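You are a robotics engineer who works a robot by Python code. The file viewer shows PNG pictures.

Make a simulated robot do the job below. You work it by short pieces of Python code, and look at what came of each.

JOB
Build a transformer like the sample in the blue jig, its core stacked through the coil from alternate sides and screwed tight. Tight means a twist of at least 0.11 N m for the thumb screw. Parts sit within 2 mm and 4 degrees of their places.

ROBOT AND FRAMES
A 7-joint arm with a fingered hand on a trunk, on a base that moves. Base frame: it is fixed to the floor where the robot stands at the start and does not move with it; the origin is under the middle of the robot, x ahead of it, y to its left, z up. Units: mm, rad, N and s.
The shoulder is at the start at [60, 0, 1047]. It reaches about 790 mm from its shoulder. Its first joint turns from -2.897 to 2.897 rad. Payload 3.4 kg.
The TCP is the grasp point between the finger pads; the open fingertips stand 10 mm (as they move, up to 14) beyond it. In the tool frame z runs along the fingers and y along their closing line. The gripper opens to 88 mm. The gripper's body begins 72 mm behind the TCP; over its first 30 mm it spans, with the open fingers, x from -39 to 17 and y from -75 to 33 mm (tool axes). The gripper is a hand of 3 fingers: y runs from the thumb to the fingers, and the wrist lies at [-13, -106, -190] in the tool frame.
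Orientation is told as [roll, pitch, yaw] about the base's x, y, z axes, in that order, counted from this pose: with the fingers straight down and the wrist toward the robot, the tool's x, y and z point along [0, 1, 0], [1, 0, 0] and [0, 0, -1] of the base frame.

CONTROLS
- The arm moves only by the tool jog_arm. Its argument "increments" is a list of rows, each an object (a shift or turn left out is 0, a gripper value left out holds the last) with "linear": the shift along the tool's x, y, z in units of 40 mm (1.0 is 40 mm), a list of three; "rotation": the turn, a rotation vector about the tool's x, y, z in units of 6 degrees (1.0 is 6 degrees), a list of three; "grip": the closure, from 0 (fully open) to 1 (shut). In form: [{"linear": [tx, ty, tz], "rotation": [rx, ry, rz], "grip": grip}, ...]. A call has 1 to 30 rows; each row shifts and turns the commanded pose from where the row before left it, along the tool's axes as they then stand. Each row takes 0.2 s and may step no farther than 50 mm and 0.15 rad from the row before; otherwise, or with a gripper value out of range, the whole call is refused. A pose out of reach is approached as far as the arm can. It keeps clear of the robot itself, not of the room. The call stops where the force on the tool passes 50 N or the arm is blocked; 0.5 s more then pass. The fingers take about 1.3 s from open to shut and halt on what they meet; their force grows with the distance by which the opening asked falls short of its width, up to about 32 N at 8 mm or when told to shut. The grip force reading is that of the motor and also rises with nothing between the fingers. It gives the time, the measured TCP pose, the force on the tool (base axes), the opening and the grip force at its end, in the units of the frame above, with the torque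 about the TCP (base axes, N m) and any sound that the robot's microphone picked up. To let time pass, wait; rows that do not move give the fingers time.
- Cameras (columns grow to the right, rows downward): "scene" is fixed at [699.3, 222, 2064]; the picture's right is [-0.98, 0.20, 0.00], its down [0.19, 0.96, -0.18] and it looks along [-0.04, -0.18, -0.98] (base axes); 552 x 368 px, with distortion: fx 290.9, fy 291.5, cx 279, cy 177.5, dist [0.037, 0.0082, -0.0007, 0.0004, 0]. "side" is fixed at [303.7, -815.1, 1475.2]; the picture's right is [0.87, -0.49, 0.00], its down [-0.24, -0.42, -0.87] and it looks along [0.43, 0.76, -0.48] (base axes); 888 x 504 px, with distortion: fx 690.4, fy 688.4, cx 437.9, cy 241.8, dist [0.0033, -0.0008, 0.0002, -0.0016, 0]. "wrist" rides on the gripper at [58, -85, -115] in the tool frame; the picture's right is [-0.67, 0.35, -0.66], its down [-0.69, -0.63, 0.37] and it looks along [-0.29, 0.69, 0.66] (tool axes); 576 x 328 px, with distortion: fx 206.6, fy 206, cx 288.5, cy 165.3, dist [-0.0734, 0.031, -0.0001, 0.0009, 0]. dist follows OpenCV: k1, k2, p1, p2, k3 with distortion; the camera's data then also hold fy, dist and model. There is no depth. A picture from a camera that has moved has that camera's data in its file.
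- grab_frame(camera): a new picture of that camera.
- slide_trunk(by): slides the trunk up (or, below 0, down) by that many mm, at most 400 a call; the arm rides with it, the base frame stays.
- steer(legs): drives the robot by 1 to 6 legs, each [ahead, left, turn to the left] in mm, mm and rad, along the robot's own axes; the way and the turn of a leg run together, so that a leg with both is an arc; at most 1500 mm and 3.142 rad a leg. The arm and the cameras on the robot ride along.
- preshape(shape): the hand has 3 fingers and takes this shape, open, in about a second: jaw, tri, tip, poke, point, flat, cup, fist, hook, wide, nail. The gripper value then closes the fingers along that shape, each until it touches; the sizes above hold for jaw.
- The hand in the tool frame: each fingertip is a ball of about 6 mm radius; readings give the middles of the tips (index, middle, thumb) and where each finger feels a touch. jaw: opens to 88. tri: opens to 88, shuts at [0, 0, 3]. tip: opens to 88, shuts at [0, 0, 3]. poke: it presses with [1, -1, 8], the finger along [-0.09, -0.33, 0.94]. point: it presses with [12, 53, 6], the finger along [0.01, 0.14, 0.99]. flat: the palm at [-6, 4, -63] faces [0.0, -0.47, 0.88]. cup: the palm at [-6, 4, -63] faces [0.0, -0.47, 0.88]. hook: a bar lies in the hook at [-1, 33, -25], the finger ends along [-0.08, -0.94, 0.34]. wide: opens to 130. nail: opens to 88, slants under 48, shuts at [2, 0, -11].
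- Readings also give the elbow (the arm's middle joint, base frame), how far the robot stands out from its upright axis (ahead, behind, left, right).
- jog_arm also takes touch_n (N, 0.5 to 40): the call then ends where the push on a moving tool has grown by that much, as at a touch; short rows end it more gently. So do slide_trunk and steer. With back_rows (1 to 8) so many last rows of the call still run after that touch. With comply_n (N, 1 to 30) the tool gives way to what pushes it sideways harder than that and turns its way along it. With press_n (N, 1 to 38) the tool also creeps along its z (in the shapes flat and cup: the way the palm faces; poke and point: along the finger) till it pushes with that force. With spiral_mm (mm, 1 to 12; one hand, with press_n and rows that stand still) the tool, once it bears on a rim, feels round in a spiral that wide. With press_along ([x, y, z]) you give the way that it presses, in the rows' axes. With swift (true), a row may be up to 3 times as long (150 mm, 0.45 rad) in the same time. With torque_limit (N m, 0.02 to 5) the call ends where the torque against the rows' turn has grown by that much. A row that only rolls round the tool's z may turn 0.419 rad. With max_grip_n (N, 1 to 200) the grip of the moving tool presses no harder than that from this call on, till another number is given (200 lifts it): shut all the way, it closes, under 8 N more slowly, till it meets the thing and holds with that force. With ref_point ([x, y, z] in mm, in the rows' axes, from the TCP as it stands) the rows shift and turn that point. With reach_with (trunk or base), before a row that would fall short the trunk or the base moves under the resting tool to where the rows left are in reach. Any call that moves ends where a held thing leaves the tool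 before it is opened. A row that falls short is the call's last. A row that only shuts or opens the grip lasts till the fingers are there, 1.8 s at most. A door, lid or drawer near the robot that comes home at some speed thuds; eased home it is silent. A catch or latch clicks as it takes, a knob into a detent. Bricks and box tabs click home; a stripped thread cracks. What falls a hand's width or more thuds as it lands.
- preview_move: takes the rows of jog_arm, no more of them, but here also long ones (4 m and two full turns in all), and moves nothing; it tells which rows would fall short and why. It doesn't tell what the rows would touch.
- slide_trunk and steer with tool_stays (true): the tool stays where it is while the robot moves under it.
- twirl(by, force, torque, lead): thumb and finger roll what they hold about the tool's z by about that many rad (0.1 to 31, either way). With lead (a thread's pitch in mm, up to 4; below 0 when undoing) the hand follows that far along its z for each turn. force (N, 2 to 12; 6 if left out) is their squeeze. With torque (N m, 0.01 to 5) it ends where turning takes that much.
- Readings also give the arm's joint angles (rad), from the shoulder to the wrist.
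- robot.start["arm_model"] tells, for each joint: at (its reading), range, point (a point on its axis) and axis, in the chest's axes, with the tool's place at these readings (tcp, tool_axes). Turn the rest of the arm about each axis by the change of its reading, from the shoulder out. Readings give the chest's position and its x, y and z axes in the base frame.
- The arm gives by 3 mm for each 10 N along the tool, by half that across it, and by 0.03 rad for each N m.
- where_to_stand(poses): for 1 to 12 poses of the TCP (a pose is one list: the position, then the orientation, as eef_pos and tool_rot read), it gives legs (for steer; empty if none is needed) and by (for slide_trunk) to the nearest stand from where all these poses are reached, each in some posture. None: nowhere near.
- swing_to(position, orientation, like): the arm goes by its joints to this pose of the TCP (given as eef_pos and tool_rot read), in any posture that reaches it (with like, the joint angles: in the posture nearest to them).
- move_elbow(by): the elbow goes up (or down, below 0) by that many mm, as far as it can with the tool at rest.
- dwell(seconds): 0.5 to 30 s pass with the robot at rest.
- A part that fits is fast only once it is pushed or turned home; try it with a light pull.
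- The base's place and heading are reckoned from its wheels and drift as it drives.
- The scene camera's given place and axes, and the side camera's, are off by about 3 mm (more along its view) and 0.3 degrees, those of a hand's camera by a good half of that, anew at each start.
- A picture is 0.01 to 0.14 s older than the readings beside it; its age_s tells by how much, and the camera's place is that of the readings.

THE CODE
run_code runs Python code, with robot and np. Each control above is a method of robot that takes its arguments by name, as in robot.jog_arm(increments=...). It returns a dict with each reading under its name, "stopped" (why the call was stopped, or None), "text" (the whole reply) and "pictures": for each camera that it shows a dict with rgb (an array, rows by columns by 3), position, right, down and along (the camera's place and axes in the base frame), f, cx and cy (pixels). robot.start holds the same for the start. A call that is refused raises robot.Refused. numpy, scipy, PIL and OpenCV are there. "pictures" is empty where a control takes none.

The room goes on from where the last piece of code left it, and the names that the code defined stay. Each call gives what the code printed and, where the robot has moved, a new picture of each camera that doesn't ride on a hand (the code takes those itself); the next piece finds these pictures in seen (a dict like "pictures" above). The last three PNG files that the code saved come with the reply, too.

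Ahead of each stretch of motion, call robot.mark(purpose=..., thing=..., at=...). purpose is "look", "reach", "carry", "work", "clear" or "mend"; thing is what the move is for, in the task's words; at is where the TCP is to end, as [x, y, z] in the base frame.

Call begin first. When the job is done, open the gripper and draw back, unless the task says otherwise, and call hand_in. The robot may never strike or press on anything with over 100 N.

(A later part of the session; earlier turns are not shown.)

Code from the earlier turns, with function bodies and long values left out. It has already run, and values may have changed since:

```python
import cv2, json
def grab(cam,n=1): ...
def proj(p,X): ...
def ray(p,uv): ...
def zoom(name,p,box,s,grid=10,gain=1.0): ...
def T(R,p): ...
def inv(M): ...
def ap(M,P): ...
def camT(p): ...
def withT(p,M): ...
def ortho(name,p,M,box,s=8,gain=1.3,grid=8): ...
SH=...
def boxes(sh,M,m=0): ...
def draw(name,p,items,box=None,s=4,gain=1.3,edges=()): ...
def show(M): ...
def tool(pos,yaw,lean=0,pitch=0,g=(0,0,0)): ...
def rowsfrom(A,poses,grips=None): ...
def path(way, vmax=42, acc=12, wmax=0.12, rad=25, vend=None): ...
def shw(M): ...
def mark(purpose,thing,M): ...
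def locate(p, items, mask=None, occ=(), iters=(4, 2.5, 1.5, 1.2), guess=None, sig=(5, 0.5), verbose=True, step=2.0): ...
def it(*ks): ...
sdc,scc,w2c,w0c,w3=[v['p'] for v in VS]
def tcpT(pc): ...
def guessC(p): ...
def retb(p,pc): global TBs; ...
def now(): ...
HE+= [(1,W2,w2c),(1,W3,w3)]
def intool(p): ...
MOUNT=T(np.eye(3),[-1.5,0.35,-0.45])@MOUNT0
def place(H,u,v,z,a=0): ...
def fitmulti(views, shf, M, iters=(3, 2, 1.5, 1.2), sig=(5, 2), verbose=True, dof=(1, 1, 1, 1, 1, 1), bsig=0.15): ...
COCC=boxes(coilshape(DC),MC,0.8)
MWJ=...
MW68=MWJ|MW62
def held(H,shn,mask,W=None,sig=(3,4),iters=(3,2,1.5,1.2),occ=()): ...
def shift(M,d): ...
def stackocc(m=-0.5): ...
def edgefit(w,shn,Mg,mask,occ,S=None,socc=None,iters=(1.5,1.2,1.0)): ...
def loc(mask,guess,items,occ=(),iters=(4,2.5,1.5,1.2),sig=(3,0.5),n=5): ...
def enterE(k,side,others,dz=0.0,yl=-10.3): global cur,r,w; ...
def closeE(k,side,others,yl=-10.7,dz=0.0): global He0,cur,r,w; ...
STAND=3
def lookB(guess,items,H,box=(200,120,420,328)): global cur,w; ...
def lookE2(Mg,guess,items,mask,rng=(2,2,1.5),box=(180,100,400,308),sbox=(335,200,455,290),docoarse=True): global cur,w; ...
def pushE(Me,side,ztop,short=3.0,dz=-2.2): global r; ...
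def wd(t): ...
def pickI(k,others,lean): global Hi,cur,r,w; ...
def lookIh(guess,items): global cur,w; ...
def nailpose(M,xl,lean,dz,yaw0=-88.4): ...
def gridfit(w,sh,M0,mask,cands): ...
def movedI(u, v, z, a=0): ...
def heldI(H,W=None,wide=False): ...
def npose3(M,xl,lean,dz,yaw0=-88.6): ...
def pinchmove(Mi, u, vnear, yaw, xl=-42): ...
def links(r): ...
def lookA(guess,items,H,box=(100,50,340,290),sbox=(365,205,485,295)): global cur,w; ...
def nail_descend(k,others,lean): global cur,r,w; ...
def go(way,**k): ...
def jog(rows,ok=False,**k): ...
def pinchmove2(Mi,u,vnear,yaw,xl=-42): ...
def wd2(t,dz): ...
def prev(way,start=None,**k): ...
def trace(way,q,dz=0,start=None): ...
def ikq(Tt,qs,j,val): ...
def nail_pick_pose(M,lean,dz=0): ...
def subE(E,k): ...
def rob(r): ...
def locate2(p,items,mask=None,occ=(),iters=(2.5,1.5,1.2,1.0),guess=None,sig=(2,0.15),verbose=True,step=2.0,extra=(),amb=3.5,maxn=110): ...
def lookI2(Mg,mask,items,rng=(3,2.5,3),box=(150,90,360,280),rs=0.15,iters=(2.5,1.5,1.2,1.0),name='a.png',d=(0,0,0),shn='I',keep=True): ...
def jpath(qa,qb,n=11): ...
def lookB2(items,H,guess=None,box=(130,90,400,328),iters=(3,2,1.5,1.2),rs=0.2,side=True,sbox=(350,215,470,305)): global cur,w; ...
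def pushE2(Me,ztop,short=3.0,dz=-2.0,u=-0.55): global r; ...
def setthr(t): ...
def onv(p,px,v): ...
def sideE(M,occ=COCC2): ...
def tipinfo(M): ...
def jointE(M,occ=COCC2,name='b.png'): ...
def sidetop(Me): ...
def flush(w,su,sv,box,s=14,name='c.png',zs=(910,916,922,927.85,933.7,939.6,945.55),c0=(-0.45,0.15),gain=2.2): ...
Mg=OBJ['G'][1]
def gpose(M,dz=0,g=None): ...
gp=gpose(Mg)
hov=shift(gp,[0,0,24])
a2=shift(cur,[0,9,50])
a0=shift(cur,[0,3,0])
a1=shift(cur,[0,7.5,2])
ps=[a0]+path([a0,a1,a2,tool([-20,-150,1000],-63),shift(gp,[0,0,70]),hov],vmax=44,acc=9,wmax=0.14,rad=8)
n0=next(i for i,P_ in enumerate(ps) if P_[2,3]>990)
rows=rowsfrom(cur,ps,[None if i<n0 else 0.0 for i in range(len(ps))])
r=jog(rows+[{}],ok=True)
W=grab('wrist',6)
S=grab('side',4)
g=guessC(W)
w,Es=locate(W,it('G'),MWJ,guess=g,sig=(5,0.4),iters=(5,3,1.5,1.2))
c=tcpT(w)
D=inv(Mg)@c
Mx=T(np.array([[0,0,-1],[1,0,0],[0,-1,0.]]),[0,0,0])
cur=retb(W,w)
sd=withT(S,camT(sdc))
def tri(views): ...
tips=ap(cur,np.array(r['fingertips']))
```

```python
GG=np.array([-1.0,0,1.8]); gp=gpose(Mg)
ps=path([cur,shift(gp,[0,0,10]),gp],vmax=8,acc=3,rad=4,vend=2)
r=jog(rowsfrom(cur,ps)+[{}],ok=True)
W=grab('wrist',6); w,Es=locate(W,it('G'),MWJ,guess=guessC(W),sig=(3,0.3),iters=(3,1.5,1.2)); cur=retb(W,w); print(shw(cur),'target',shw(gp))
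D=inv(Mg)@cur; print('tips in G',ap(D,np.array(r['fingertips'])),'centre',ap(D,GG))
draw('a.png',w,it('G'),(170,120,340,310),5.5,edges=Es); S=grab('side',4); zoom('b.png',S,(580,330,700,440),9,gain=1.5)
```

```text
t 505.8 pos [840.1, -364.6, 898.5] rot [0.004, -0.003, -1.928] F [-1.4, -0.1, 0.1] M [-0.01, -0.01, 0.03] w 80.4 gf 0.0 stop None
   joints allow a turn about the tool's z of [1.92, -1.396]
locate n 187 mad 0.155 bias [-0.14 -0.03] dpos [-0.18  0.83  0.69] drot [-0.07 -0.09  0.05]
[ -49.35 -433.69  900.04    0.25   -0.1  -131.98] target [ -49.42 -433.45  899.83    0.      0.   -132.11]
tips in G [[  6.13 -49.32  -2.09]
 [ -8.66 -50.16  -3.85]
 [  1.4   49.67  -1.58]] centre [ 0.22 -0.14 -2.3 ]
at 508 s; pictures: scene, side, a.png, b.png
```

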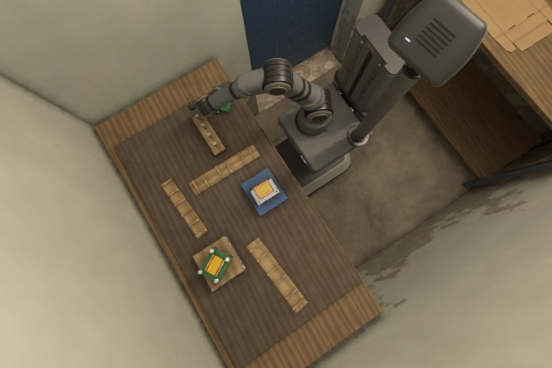

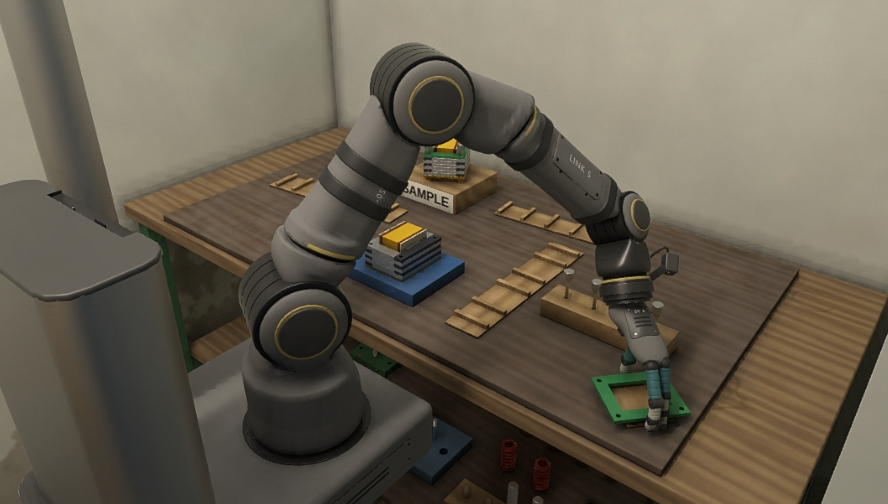

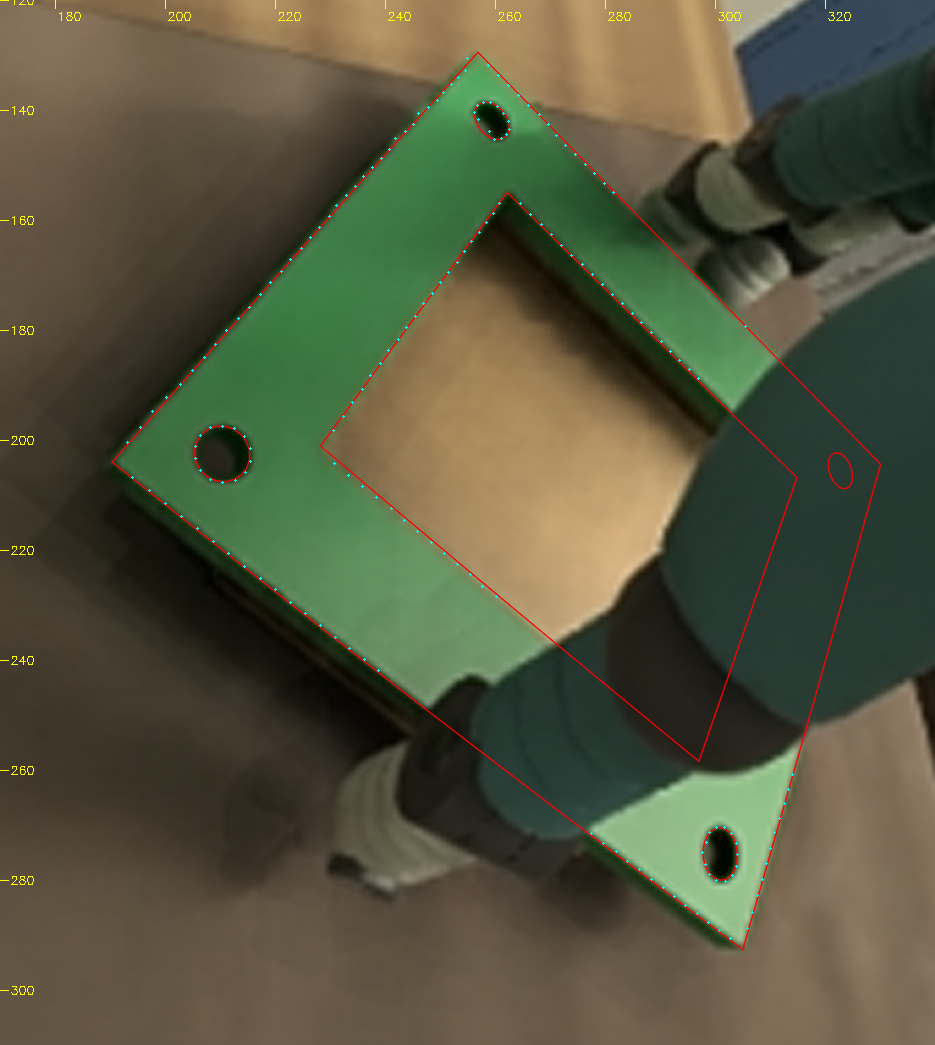

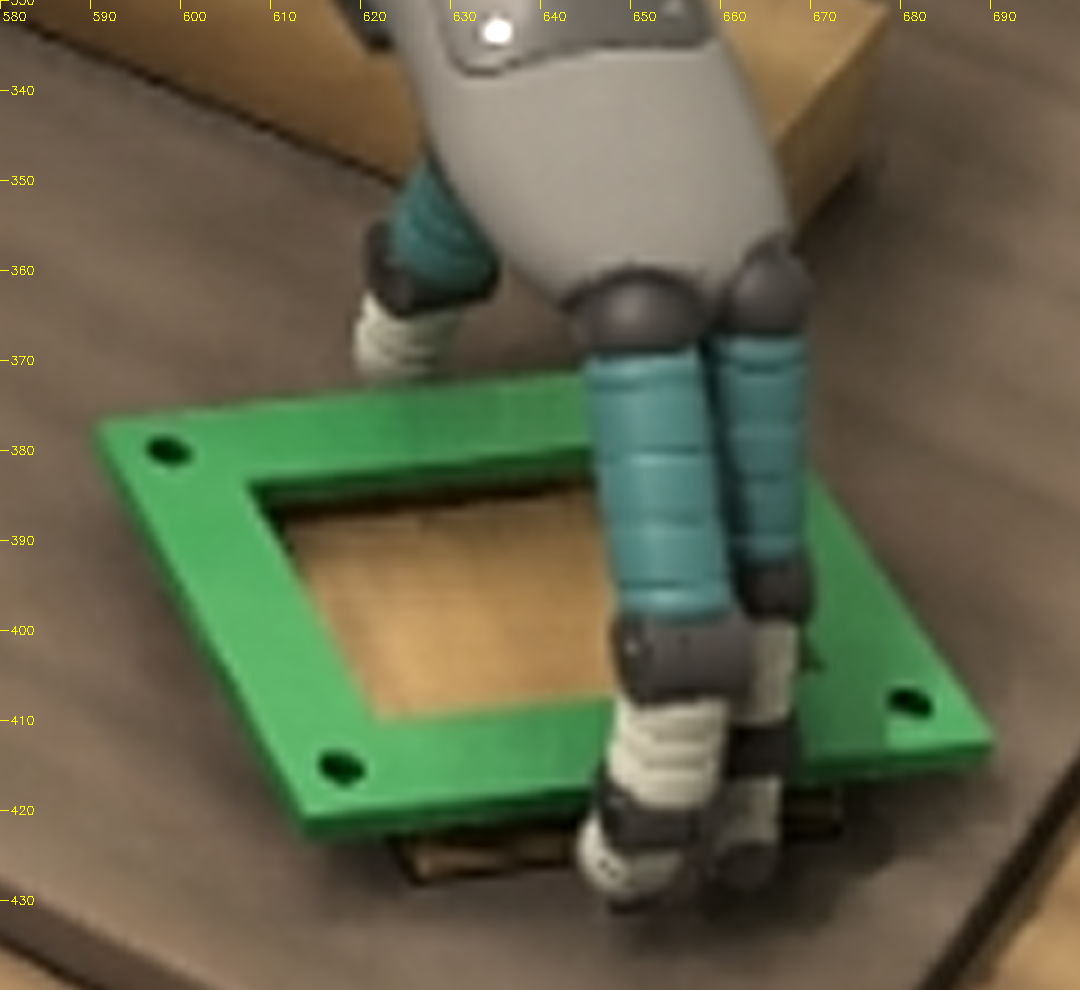

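```python
r=jog([{'grip':1},{},{}],ok=True,max_grip_n=12)
W=grab('wrist',6); cur=now()
Hg0=inv(cur)@Mg
Hg,E,_=held(Hg0,'G',MWJ|MW68,W=W,sig=(3,3)); print(show(Hg0),show(Hg))
print('tips',ap(inv(Hg),np.array(r['fingertips'])),'touch',[None if t is None else ap(inv(Hg),t) for t in r['touch']])
draw('a.png',intool(W),[(SH['G'],Hg)],(170,120,340,310),5.5,edges=[E])
```

```text
t 510.8 pos [840.2, -364.6, 898.5] rot [0.004, -0.002, -1.93] F [0.0, 0.5, -0.3] M [0.07, 0.0, -0.05] w 74.5 gf 12.8 stop None
   mean force [0.01, -0.13, 0.16]
   touch [[4.5, 39.9, 0.5], [-9.2, 39.9, 4.5], [0.0, -40.3, 0.3]]
   joints allow a turn about the tool's z of [1.92, -1.396]
fit n 237 mad 0.154 bias [-0.12 -0.01] sd [0.05 0.1  0.13 0.14 0.17 0.07]
in hand [ 0.11  0.26 -0.05 -0.19  0.19  0.36]
[  -1.29   -0.06   -0.57 -179.95   -0.13    0.11] [ -1.18  -0.32  -0.52 179.85  -0.32  -0.25]
tips [[  6.21 -43.23  -3.6 ]
 [ -8.28 -43.77  -4.48]
 [  1.49  43.98  -2.6 ]] touch [array([  5.51, -40.24,  -1.1 ]), array([ -8.16, -40.17,  -5.17]), array([ 1.36, 39.98, -0.71])]
at 511 s; pictures: scene, side, a.png
```

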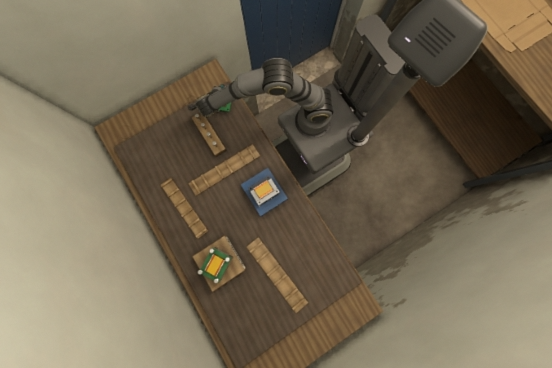

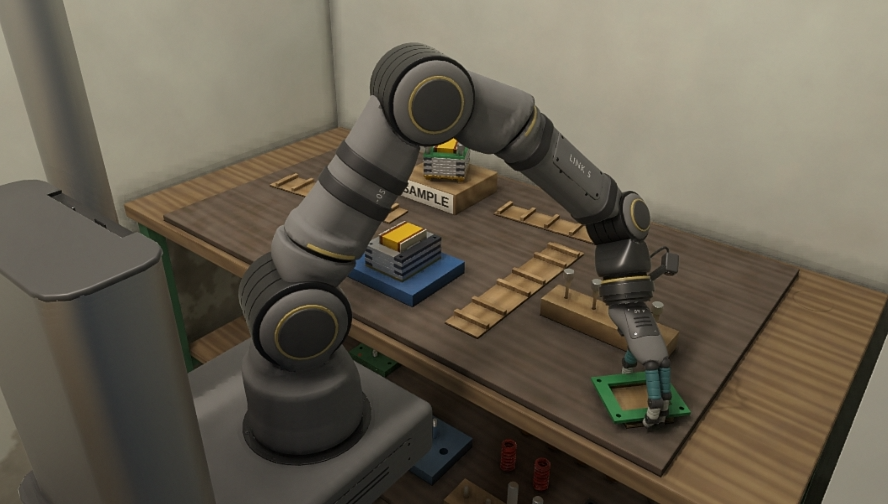

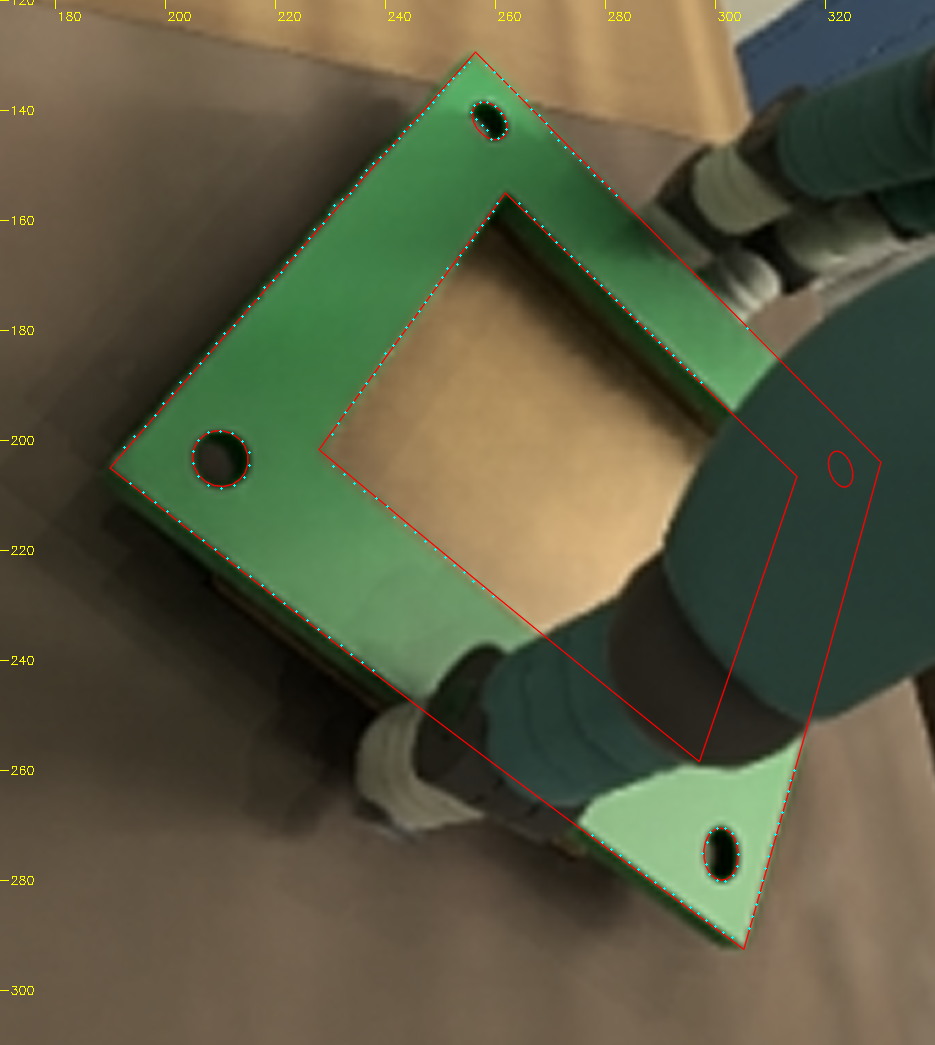

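```python
MWG=cv2.dilate((MWJ|MW68).astype(np.uint8),np.ones((3,3),np.uint8))>0
tgt=place(Hg,-0.45,0.05,950.6,0); print(shw(tgt))
mark('carry','green frame',tgt)
up=shift(cur,[0,0,12])
r=jog(rowsfrom(cur,path([cur,up],acc=3))+[{},{}],ok=True)
cur=now(); H2,E,W=held(Hg,'G',MWG,sig=(3,4)); print(show(H2))
print('tips',ap(inv(H2),np.array(r['fingertips'])),'touch',[None if t is None else ap(inv(H2),t) for t in r['touch']])
draw('a.png',intool(W),[(SH['G'],H2)],(170,120,340,310),5.5,edges=[E])
```

```text
[  0.73  -0.27 950.08   0.32   0.15 -90.25]
t 512.0 pos [838.7, -363.4, 910.6] rot [0.004, -0.003, -1.928] F [0.3, 0.4, -1.7] M [0.01, 0.0, 0.0] w 75.7 gf 11.6 stop None
   mean force [-0.02, 0.05, -1.79]
   touch [[4.6, 40.7, 0.8], [-9.3, 40.0, 3.8], [0.9, -40.2, -0.1]]
   joints allow a turn about the tool's z of [1.92, -1.222]
fit n 203 mad 0.218 bias [-0.13 -0.  ] sd [0.11 0.28 0.42 0.29 0.24 0.1 ]
in hand [ 0.28  0.45  0.68  0.35 -3.67 -0.37]
[  -0.9    -0.77   -1.2  -179.8     3.34    0.11]
tips [[  5.23 -45.07  -4.36]
 [ -8.8  -46.5   -4.64]
 [  1.03  42.82  -5.12]] touch [array([  5.45, -41.46,  -2.18]), array([ -8.6 , -40.8 ,  -4.37]), array([ 1.66, 39.43, -1.34])]
at 512 s; pictures: scene, side, a.png
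```

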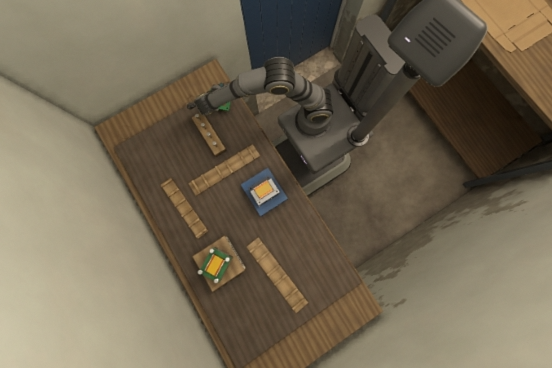

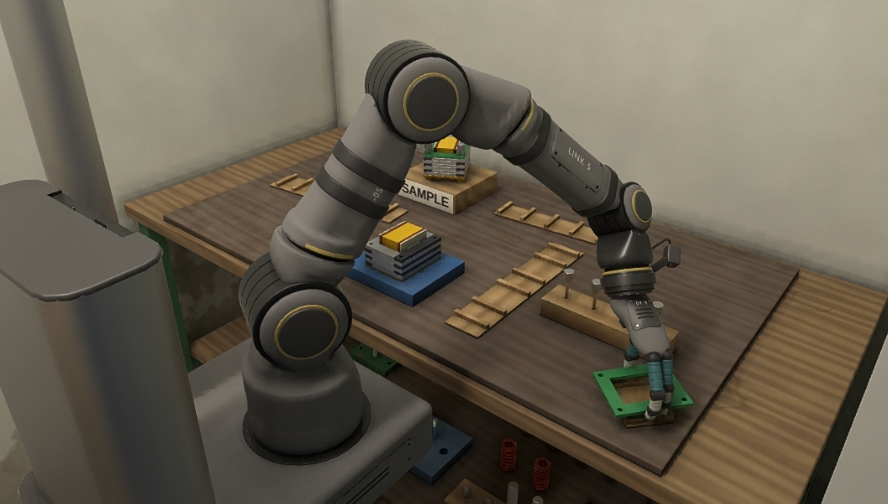

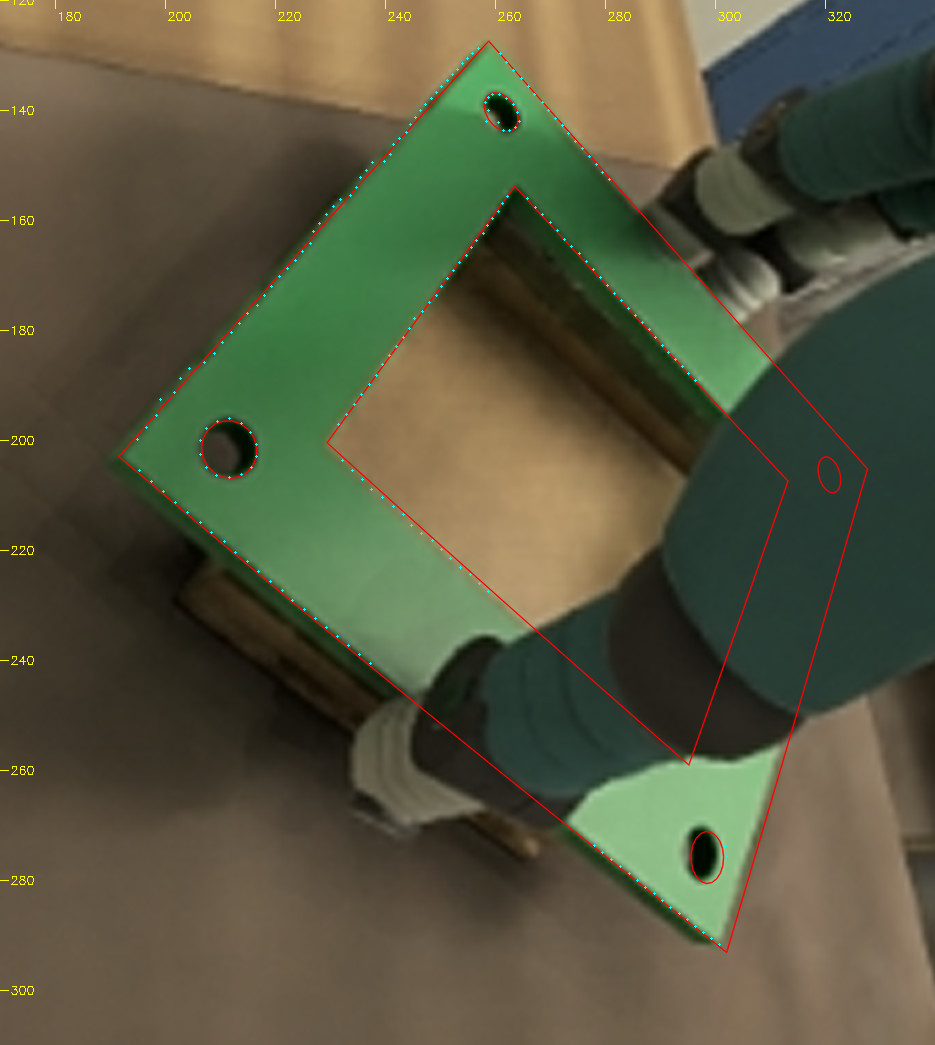

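```python
H2,E,_=held(H2,'G',MWG,W=W,sig=(3,6),iters=(3,2,1.5,1.2)); print(show(H2))
for i in range(3):
    W=grab('wrist',4); H3,E,_=held(H2,'G',MWG,W=W,sig=(3,6),iters=(3,2,1.5,1.2)); print(show(H3),W.get('time_s'))
draw('a.png',intool(W),[(SH['G'],H3)],(170,120,340,310),5.5,edges=[E])
```

```text
fit n 229 mad 0.138 bias [-0.15 -0.01] sd [0.08 0.11 0.15 0.15 0.18 0.08]
in hand [-0.31 -0.68 -1.12 -0.75 -0.11 -0.  ]
[ -1.15  -0.1   -0.06 179.45   3.46   0.11]
fit n 229 mad 0.149 bias [-0.15 -0.  ] sd [0.08 0.11 0.15 0.15 0.18 0.08]
in hand [ 0.03  0.02  0.03  0.04 -0.05  0.03]
[ -1.12  -0.11  -0.09 179.48   3.51   0.08] None
fit n 229 mad 0.13 bias [-0.16 -0.01] sd [0.07 0.11 0.14 0.15 0.17 0.07]
in hand [-0.08 -0.07 -0.1  -0.12  0.15 -0.08]
[ -1.22  -0.02   0.05 179.33   3.31   0.19] None
fit n 229 mad 0.125 bias [-0.17 -0.01] sd [0.07 0.11 0.14 0.15 0.17 0.07]
in hand [-0.08 -0.06 -0.09 -0.12  0.16 -0.08]
[ -1.22  -0.03   0.04 179.33   3.3    0.19] None
at 512 s; pictures: a.png
```

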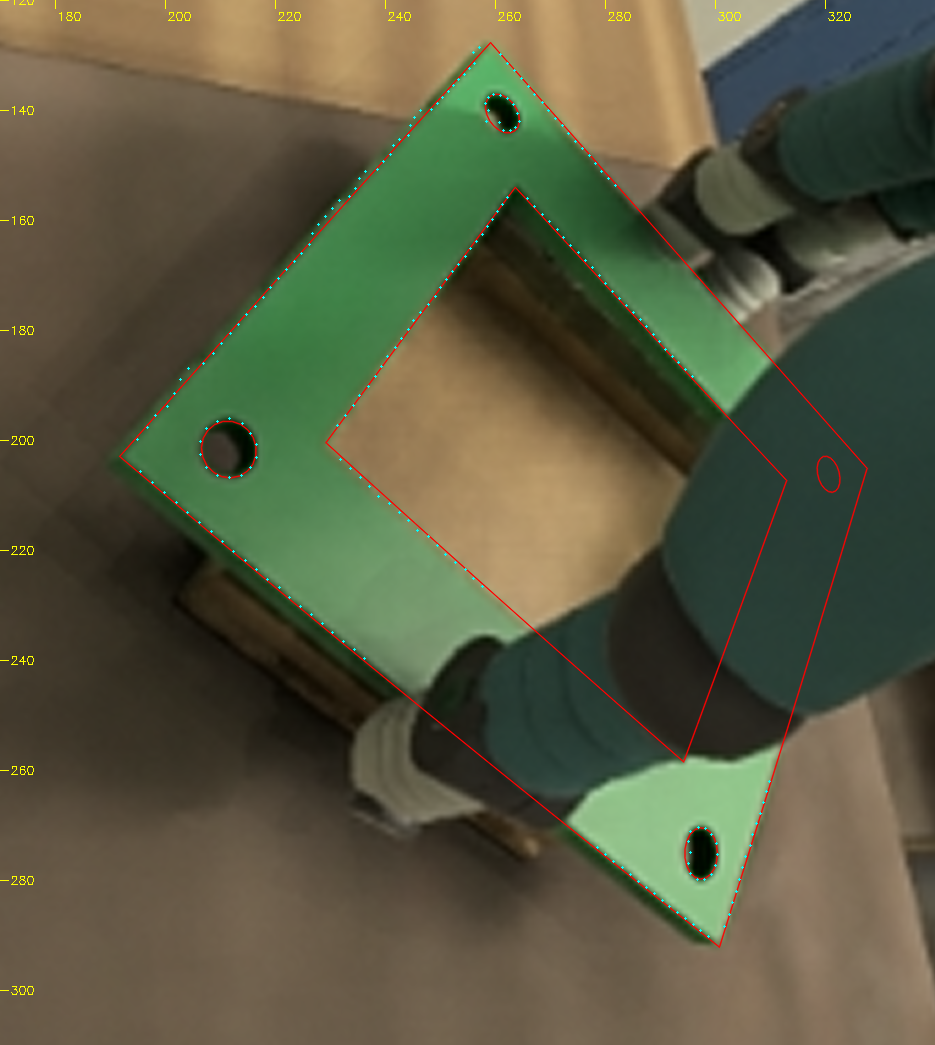

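```python
Hg=H3
hv=place(Hg,-0.45,0.05,976,0); print(shw(hv))
p1=shift(cur,[0,8,45]); p2=place(Hg,-30,-270,988,-27); p3=shift(hv,[0,-25,14]); p4=shift(hv,[0,0,10])
ps=path([cur,p1,p2,p3,p4,hv],vmax=34,acc=6,wmax=0.09,rad=14,vend=4); rows=rowsfrom(cur,ps)+[{}]
print(len(rows),robot.preview_move(increments=rows)['text'])
r=jog(rows,ok=True); print(r['joint angles'])
W=grab('wrist',8); S=grab('side',6); H2,E,_=held(Hg,'G',MWG,W=W,sig=(3,6),iters=(3,2,1.5,1.2)); print(show(H2))
draw('a.png',intool(W),[(SH['G'],H2)],(130,100,380,328),4.5,edges=[E]); zoom('b.png',S,(330,170,480,315),7,gain=1.5)
```

```text
[  0.77   0.02 975.97  -3.3    0.68 -89.81]
23 every row is in reach
fingertips at the last pose, as now bent (base frame): [[748.0, 21.0, 971.0], [735.0, 14.0, 971.0], [712.0, 101.0, 972.0]]
t 516.8 pos [728.0, 59.7, 973.6] rot [-0.063, 0.009, -1.199] F [0.1, 0.6, -1.8] M [0.05, -0.02, -0.01] w 75.1 gf 11.8 stop None
   touch [[5.1, 40.7, 1.3], [-9.3, 41.3, 3.5], [-0.5, -39.3, 0.8]]
   joints allow a turn about the tool's z of [1.396, -1.571]
[-0.227, 0.428, 0.501, 1.686, -0.614, 1.606, 2.438]
fit n 222 mad 0.187 bias [ 0.01 -0.01] sd [0.07 0.11 0.13 0.15 0.16 0.07]
in hand [-0.05 -0.34 -0.14  0.36 -1.37  0.32]
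[ -1.27   0.3    0.17 179.67   4.67  -0.14]
at 517 s; pictures: scene, side, a.png, b.png
```

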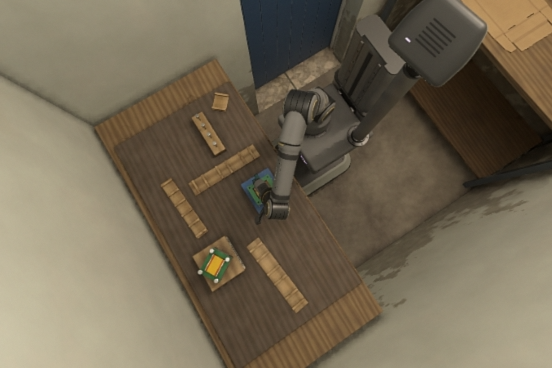

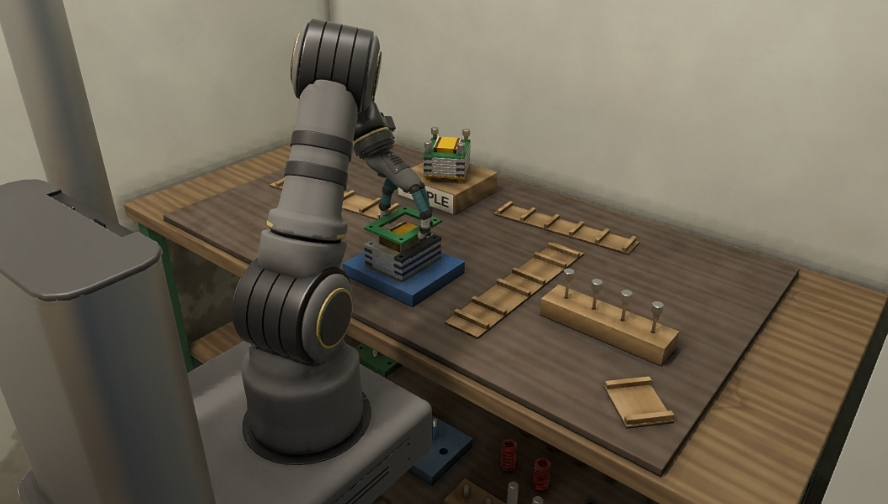

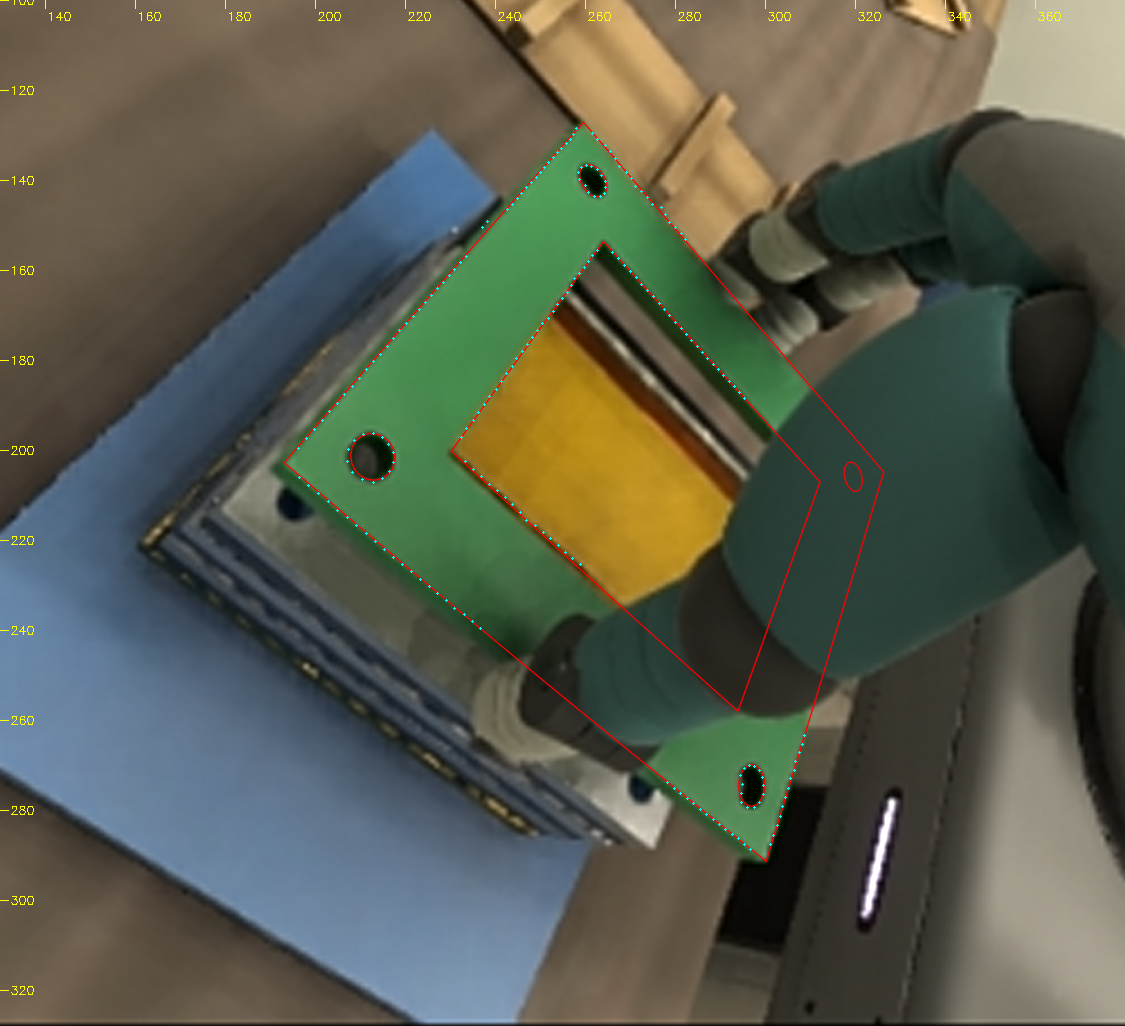

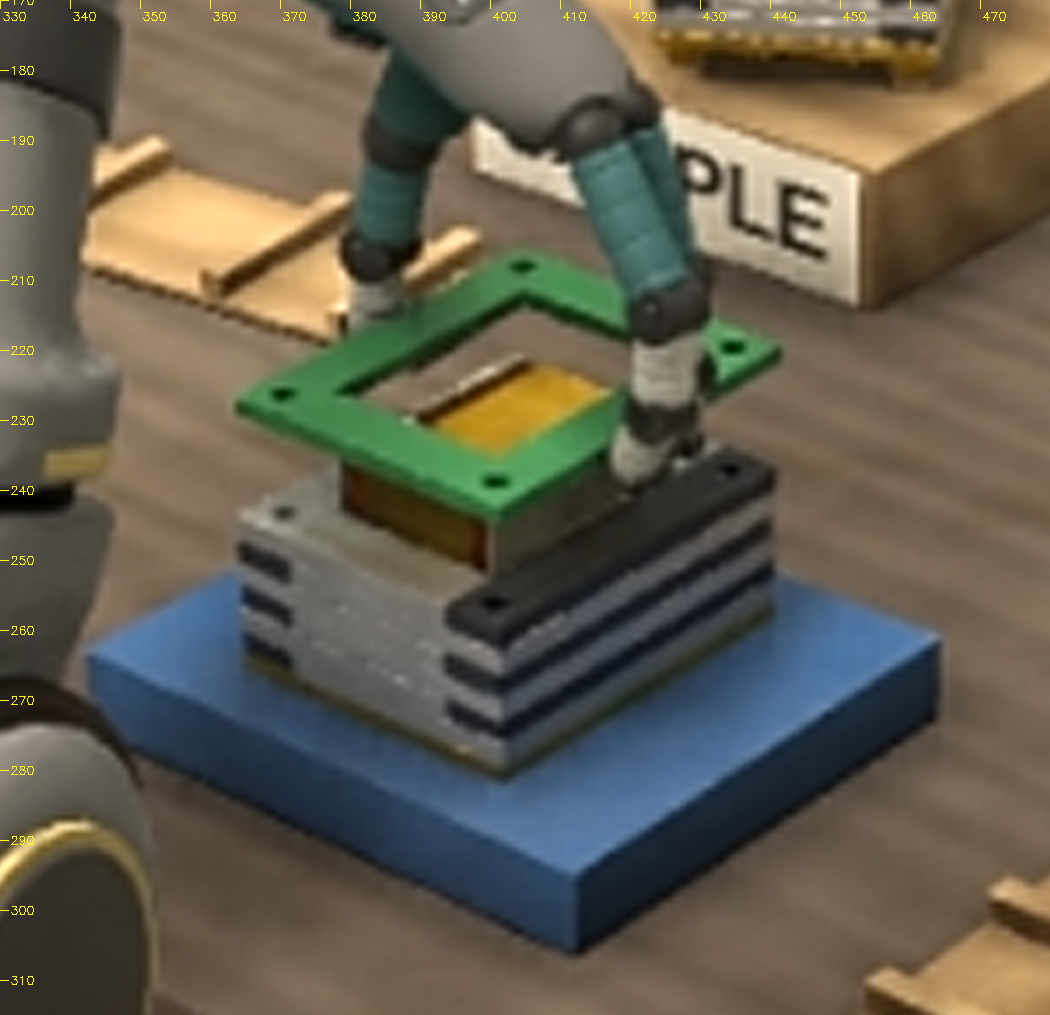

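```python
def lookG(H,W=None,S=None,items=('J','B0','I0'),box=(130,100,380,328),s=4.5,d=(0,0,0),sig=(2,0.2),iters=(4,2.5,1.5,1.2,1.0),keep=True):
    W=grab('wrist',8) if W is None else W; S=grab('side',6) if S is None else S
    H2,E,_=held(H,'G',MWG,W=W,sig=(3,6),iters=(2.5,1.5,1.2))
    g=shift(guessC(W),d); print('guess',shw(g@inv(MOUNT)))
    Mh=g@inv(MOUNT)@H2
    w,Es=locate2(W,it(*items),MWG,occ=COCC+boxes(SH['G'],Mh,2.0)+stackocc(),guess=g,sig=sig,iters=iters); c=tcpT(w); print('tcp',shw(c))
    Mh=c@H2; print('G wrist',show(Mh))
    sd=withT(S,camT(sdc))
    Ms,Es2=fitmulti([(w,MWG,(),1,None),(sd,None,(),1,None)],SH['G'],Mh,iters=(1.5,1.2,1.0),sig=(2,2),verbose=False); print('G both',show(Ms))
    if keep: retb(W,w); HE.append((STAND,W,w))
    draw('a.png',w,[(SH['G'],Mh)]+it(*items),box,s,edges=Es+[E]); draw('b.png',sd,[(SH['G'],Mh)]+it('B0','I0'),(350,195,455,290),11,gain=1.5)
    return c,H2,w,sd
cur,Hg,w,sd=lookG(H2,W,S)
```

```text
fit n 222 mad 0.191 bias [ 0.01 -0.01] sd [0.07 0.11 0.13 0.15 0.16 0.07]
in hand [ 0. -0.  0. -0. -0.  0.]
guess [  0.64   0.99 977.05  -3.77   0.52 -90.15]
locate2 [(147, 0.09), (52, 0.21), (3, 0.22)] bias [-0.01  0.  ] dpos [ 2.46 -0.5  -1.89] drot [-0.06  0.06 -0.01]
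tcp [  2.98   0.39 975.31  -3.83   0.46 -90.16]
G wrist [  1.7    0.09 975.22   0.13  -0.84  -0.03]
G both [  1.84   0.38 975.62   0.32  -0.88  -0.11]
at 517 s; pictures: a.png, b.png
```

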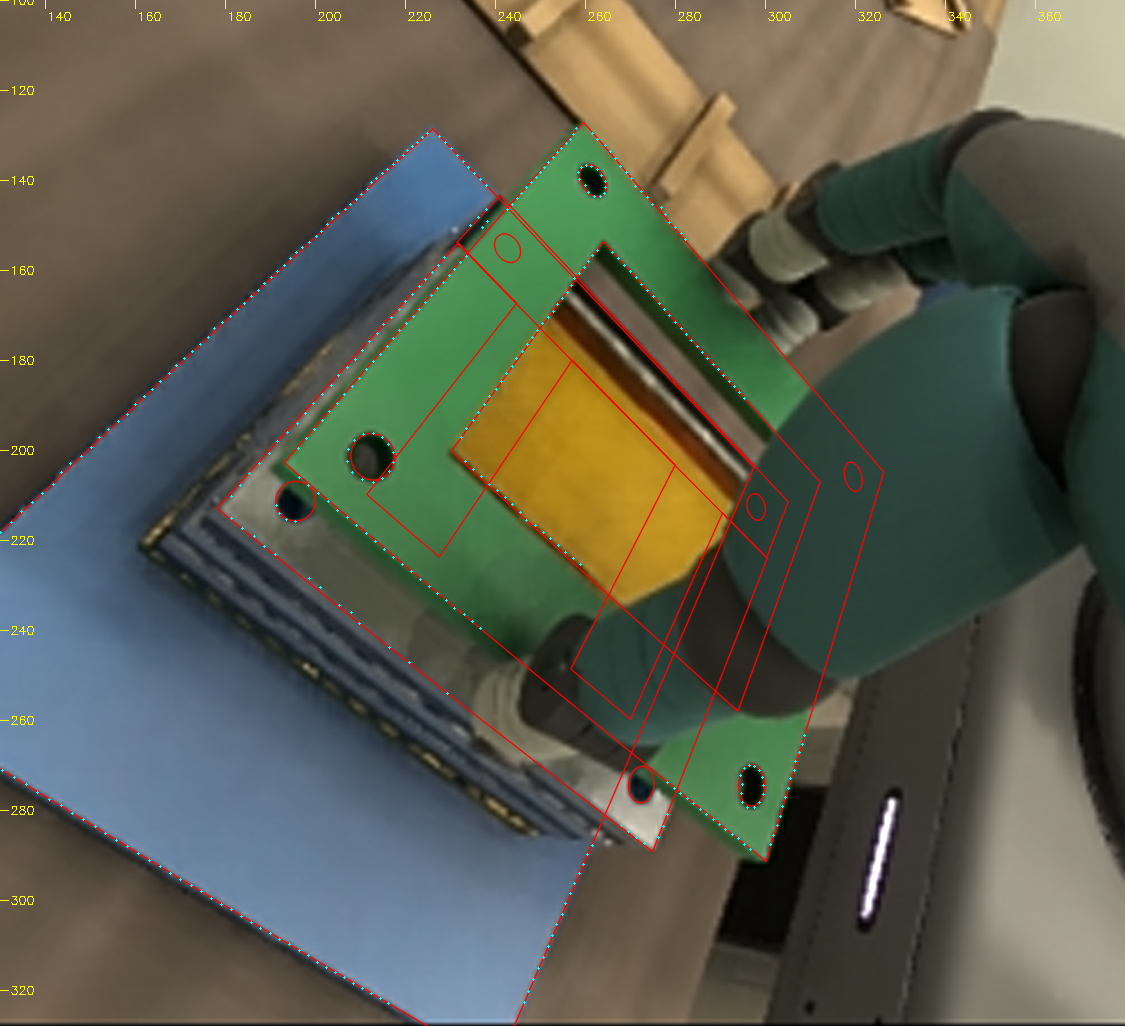

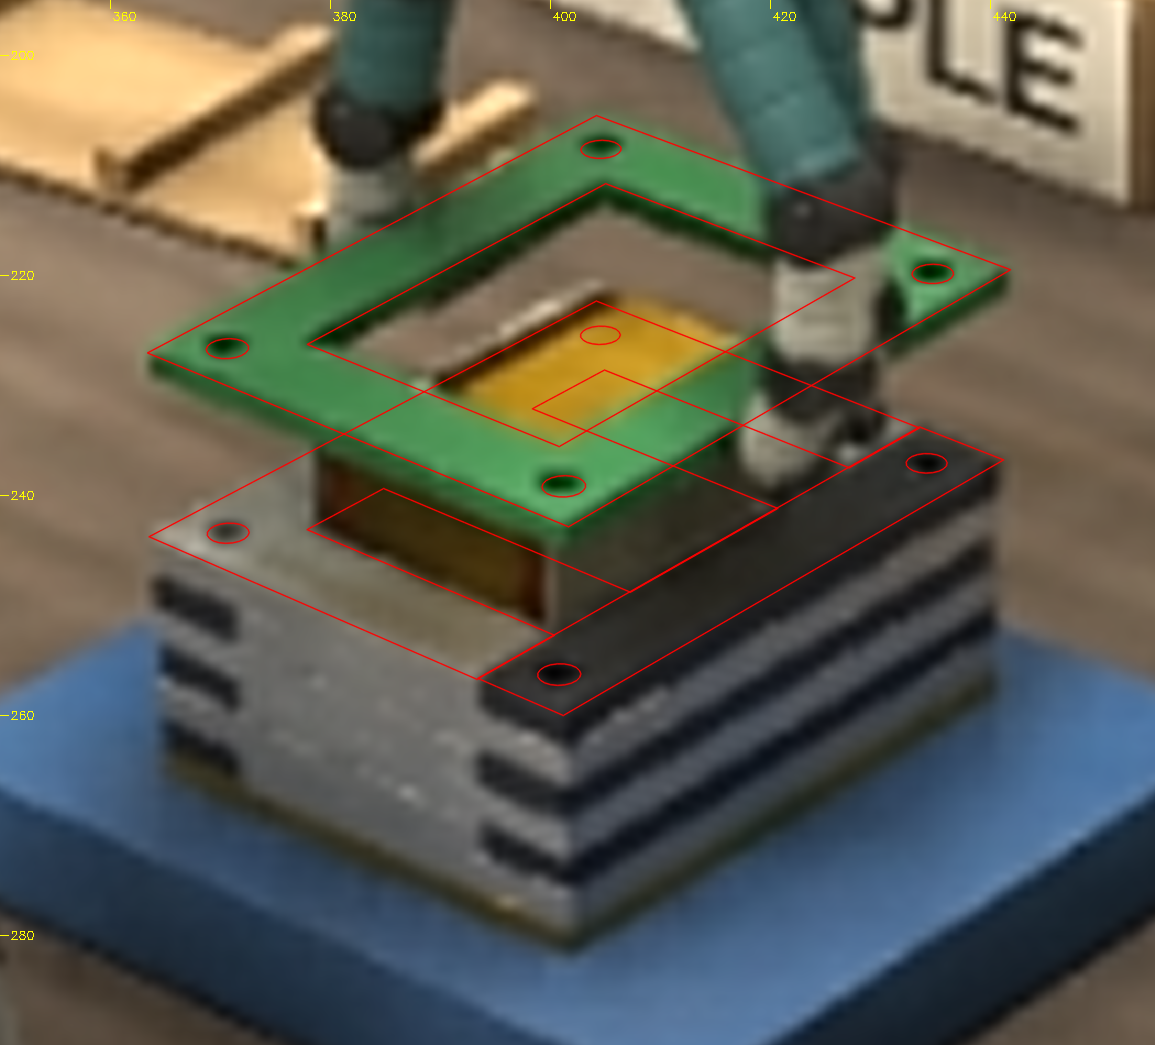

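```python
t1=place(Hg,-0.45,-0.05,968,0)
r=jog(rowsfrom(cur,path([cur,t1],acc=2.5))+[{},{}],ok=True)
cur,Hg,w,sd=lookG(Hg)
```

```text
t 518.2 pos [726.0, 59.7, 967.7] rot [-0.078, 0.007, -1.199] F [0.1, 0.2, -2.0] M [-0.01, 0.01, -0.01] w 76.2 gf 12.0 stop None
   mean force [-0.23, 0.07, -1.62]
   touch [[5.2, 40.1, 1.7], [-10.1, 40.2, 3.9], [-0.5, -40.4, 1.3]]
   joints allow a turn about the tool's z of [1.396, -1.571]
fit n 224 mad 0.135 bias [-0.    0.02] sd [0.07 0.11 0.14 0.16 0.17 0.07]
in hand [-0.25  0.44 -0.5  -0.42  0.65  0.39]
guess [  2.16  -0.12 968.56  -4.59   0.52 -90.17]
locate2 [(148, 0.09), (32, 0.35)] bias [-0.02  0.  ] dpos [-0.53  0.75 -0.42] drot [-0.1   0.06 -0.03]
tcp [  1.47   0.47 968.35  -4.64   0.42 -90.2 ]
G wrist [ -0.06   0.62 967.78  -0.31   0.62   0.34]
G both [ -0.02   0.69 967.93  -0.45   0.8    0.28]
at 518 s; pictures: scene, side, a.png, b.png
```

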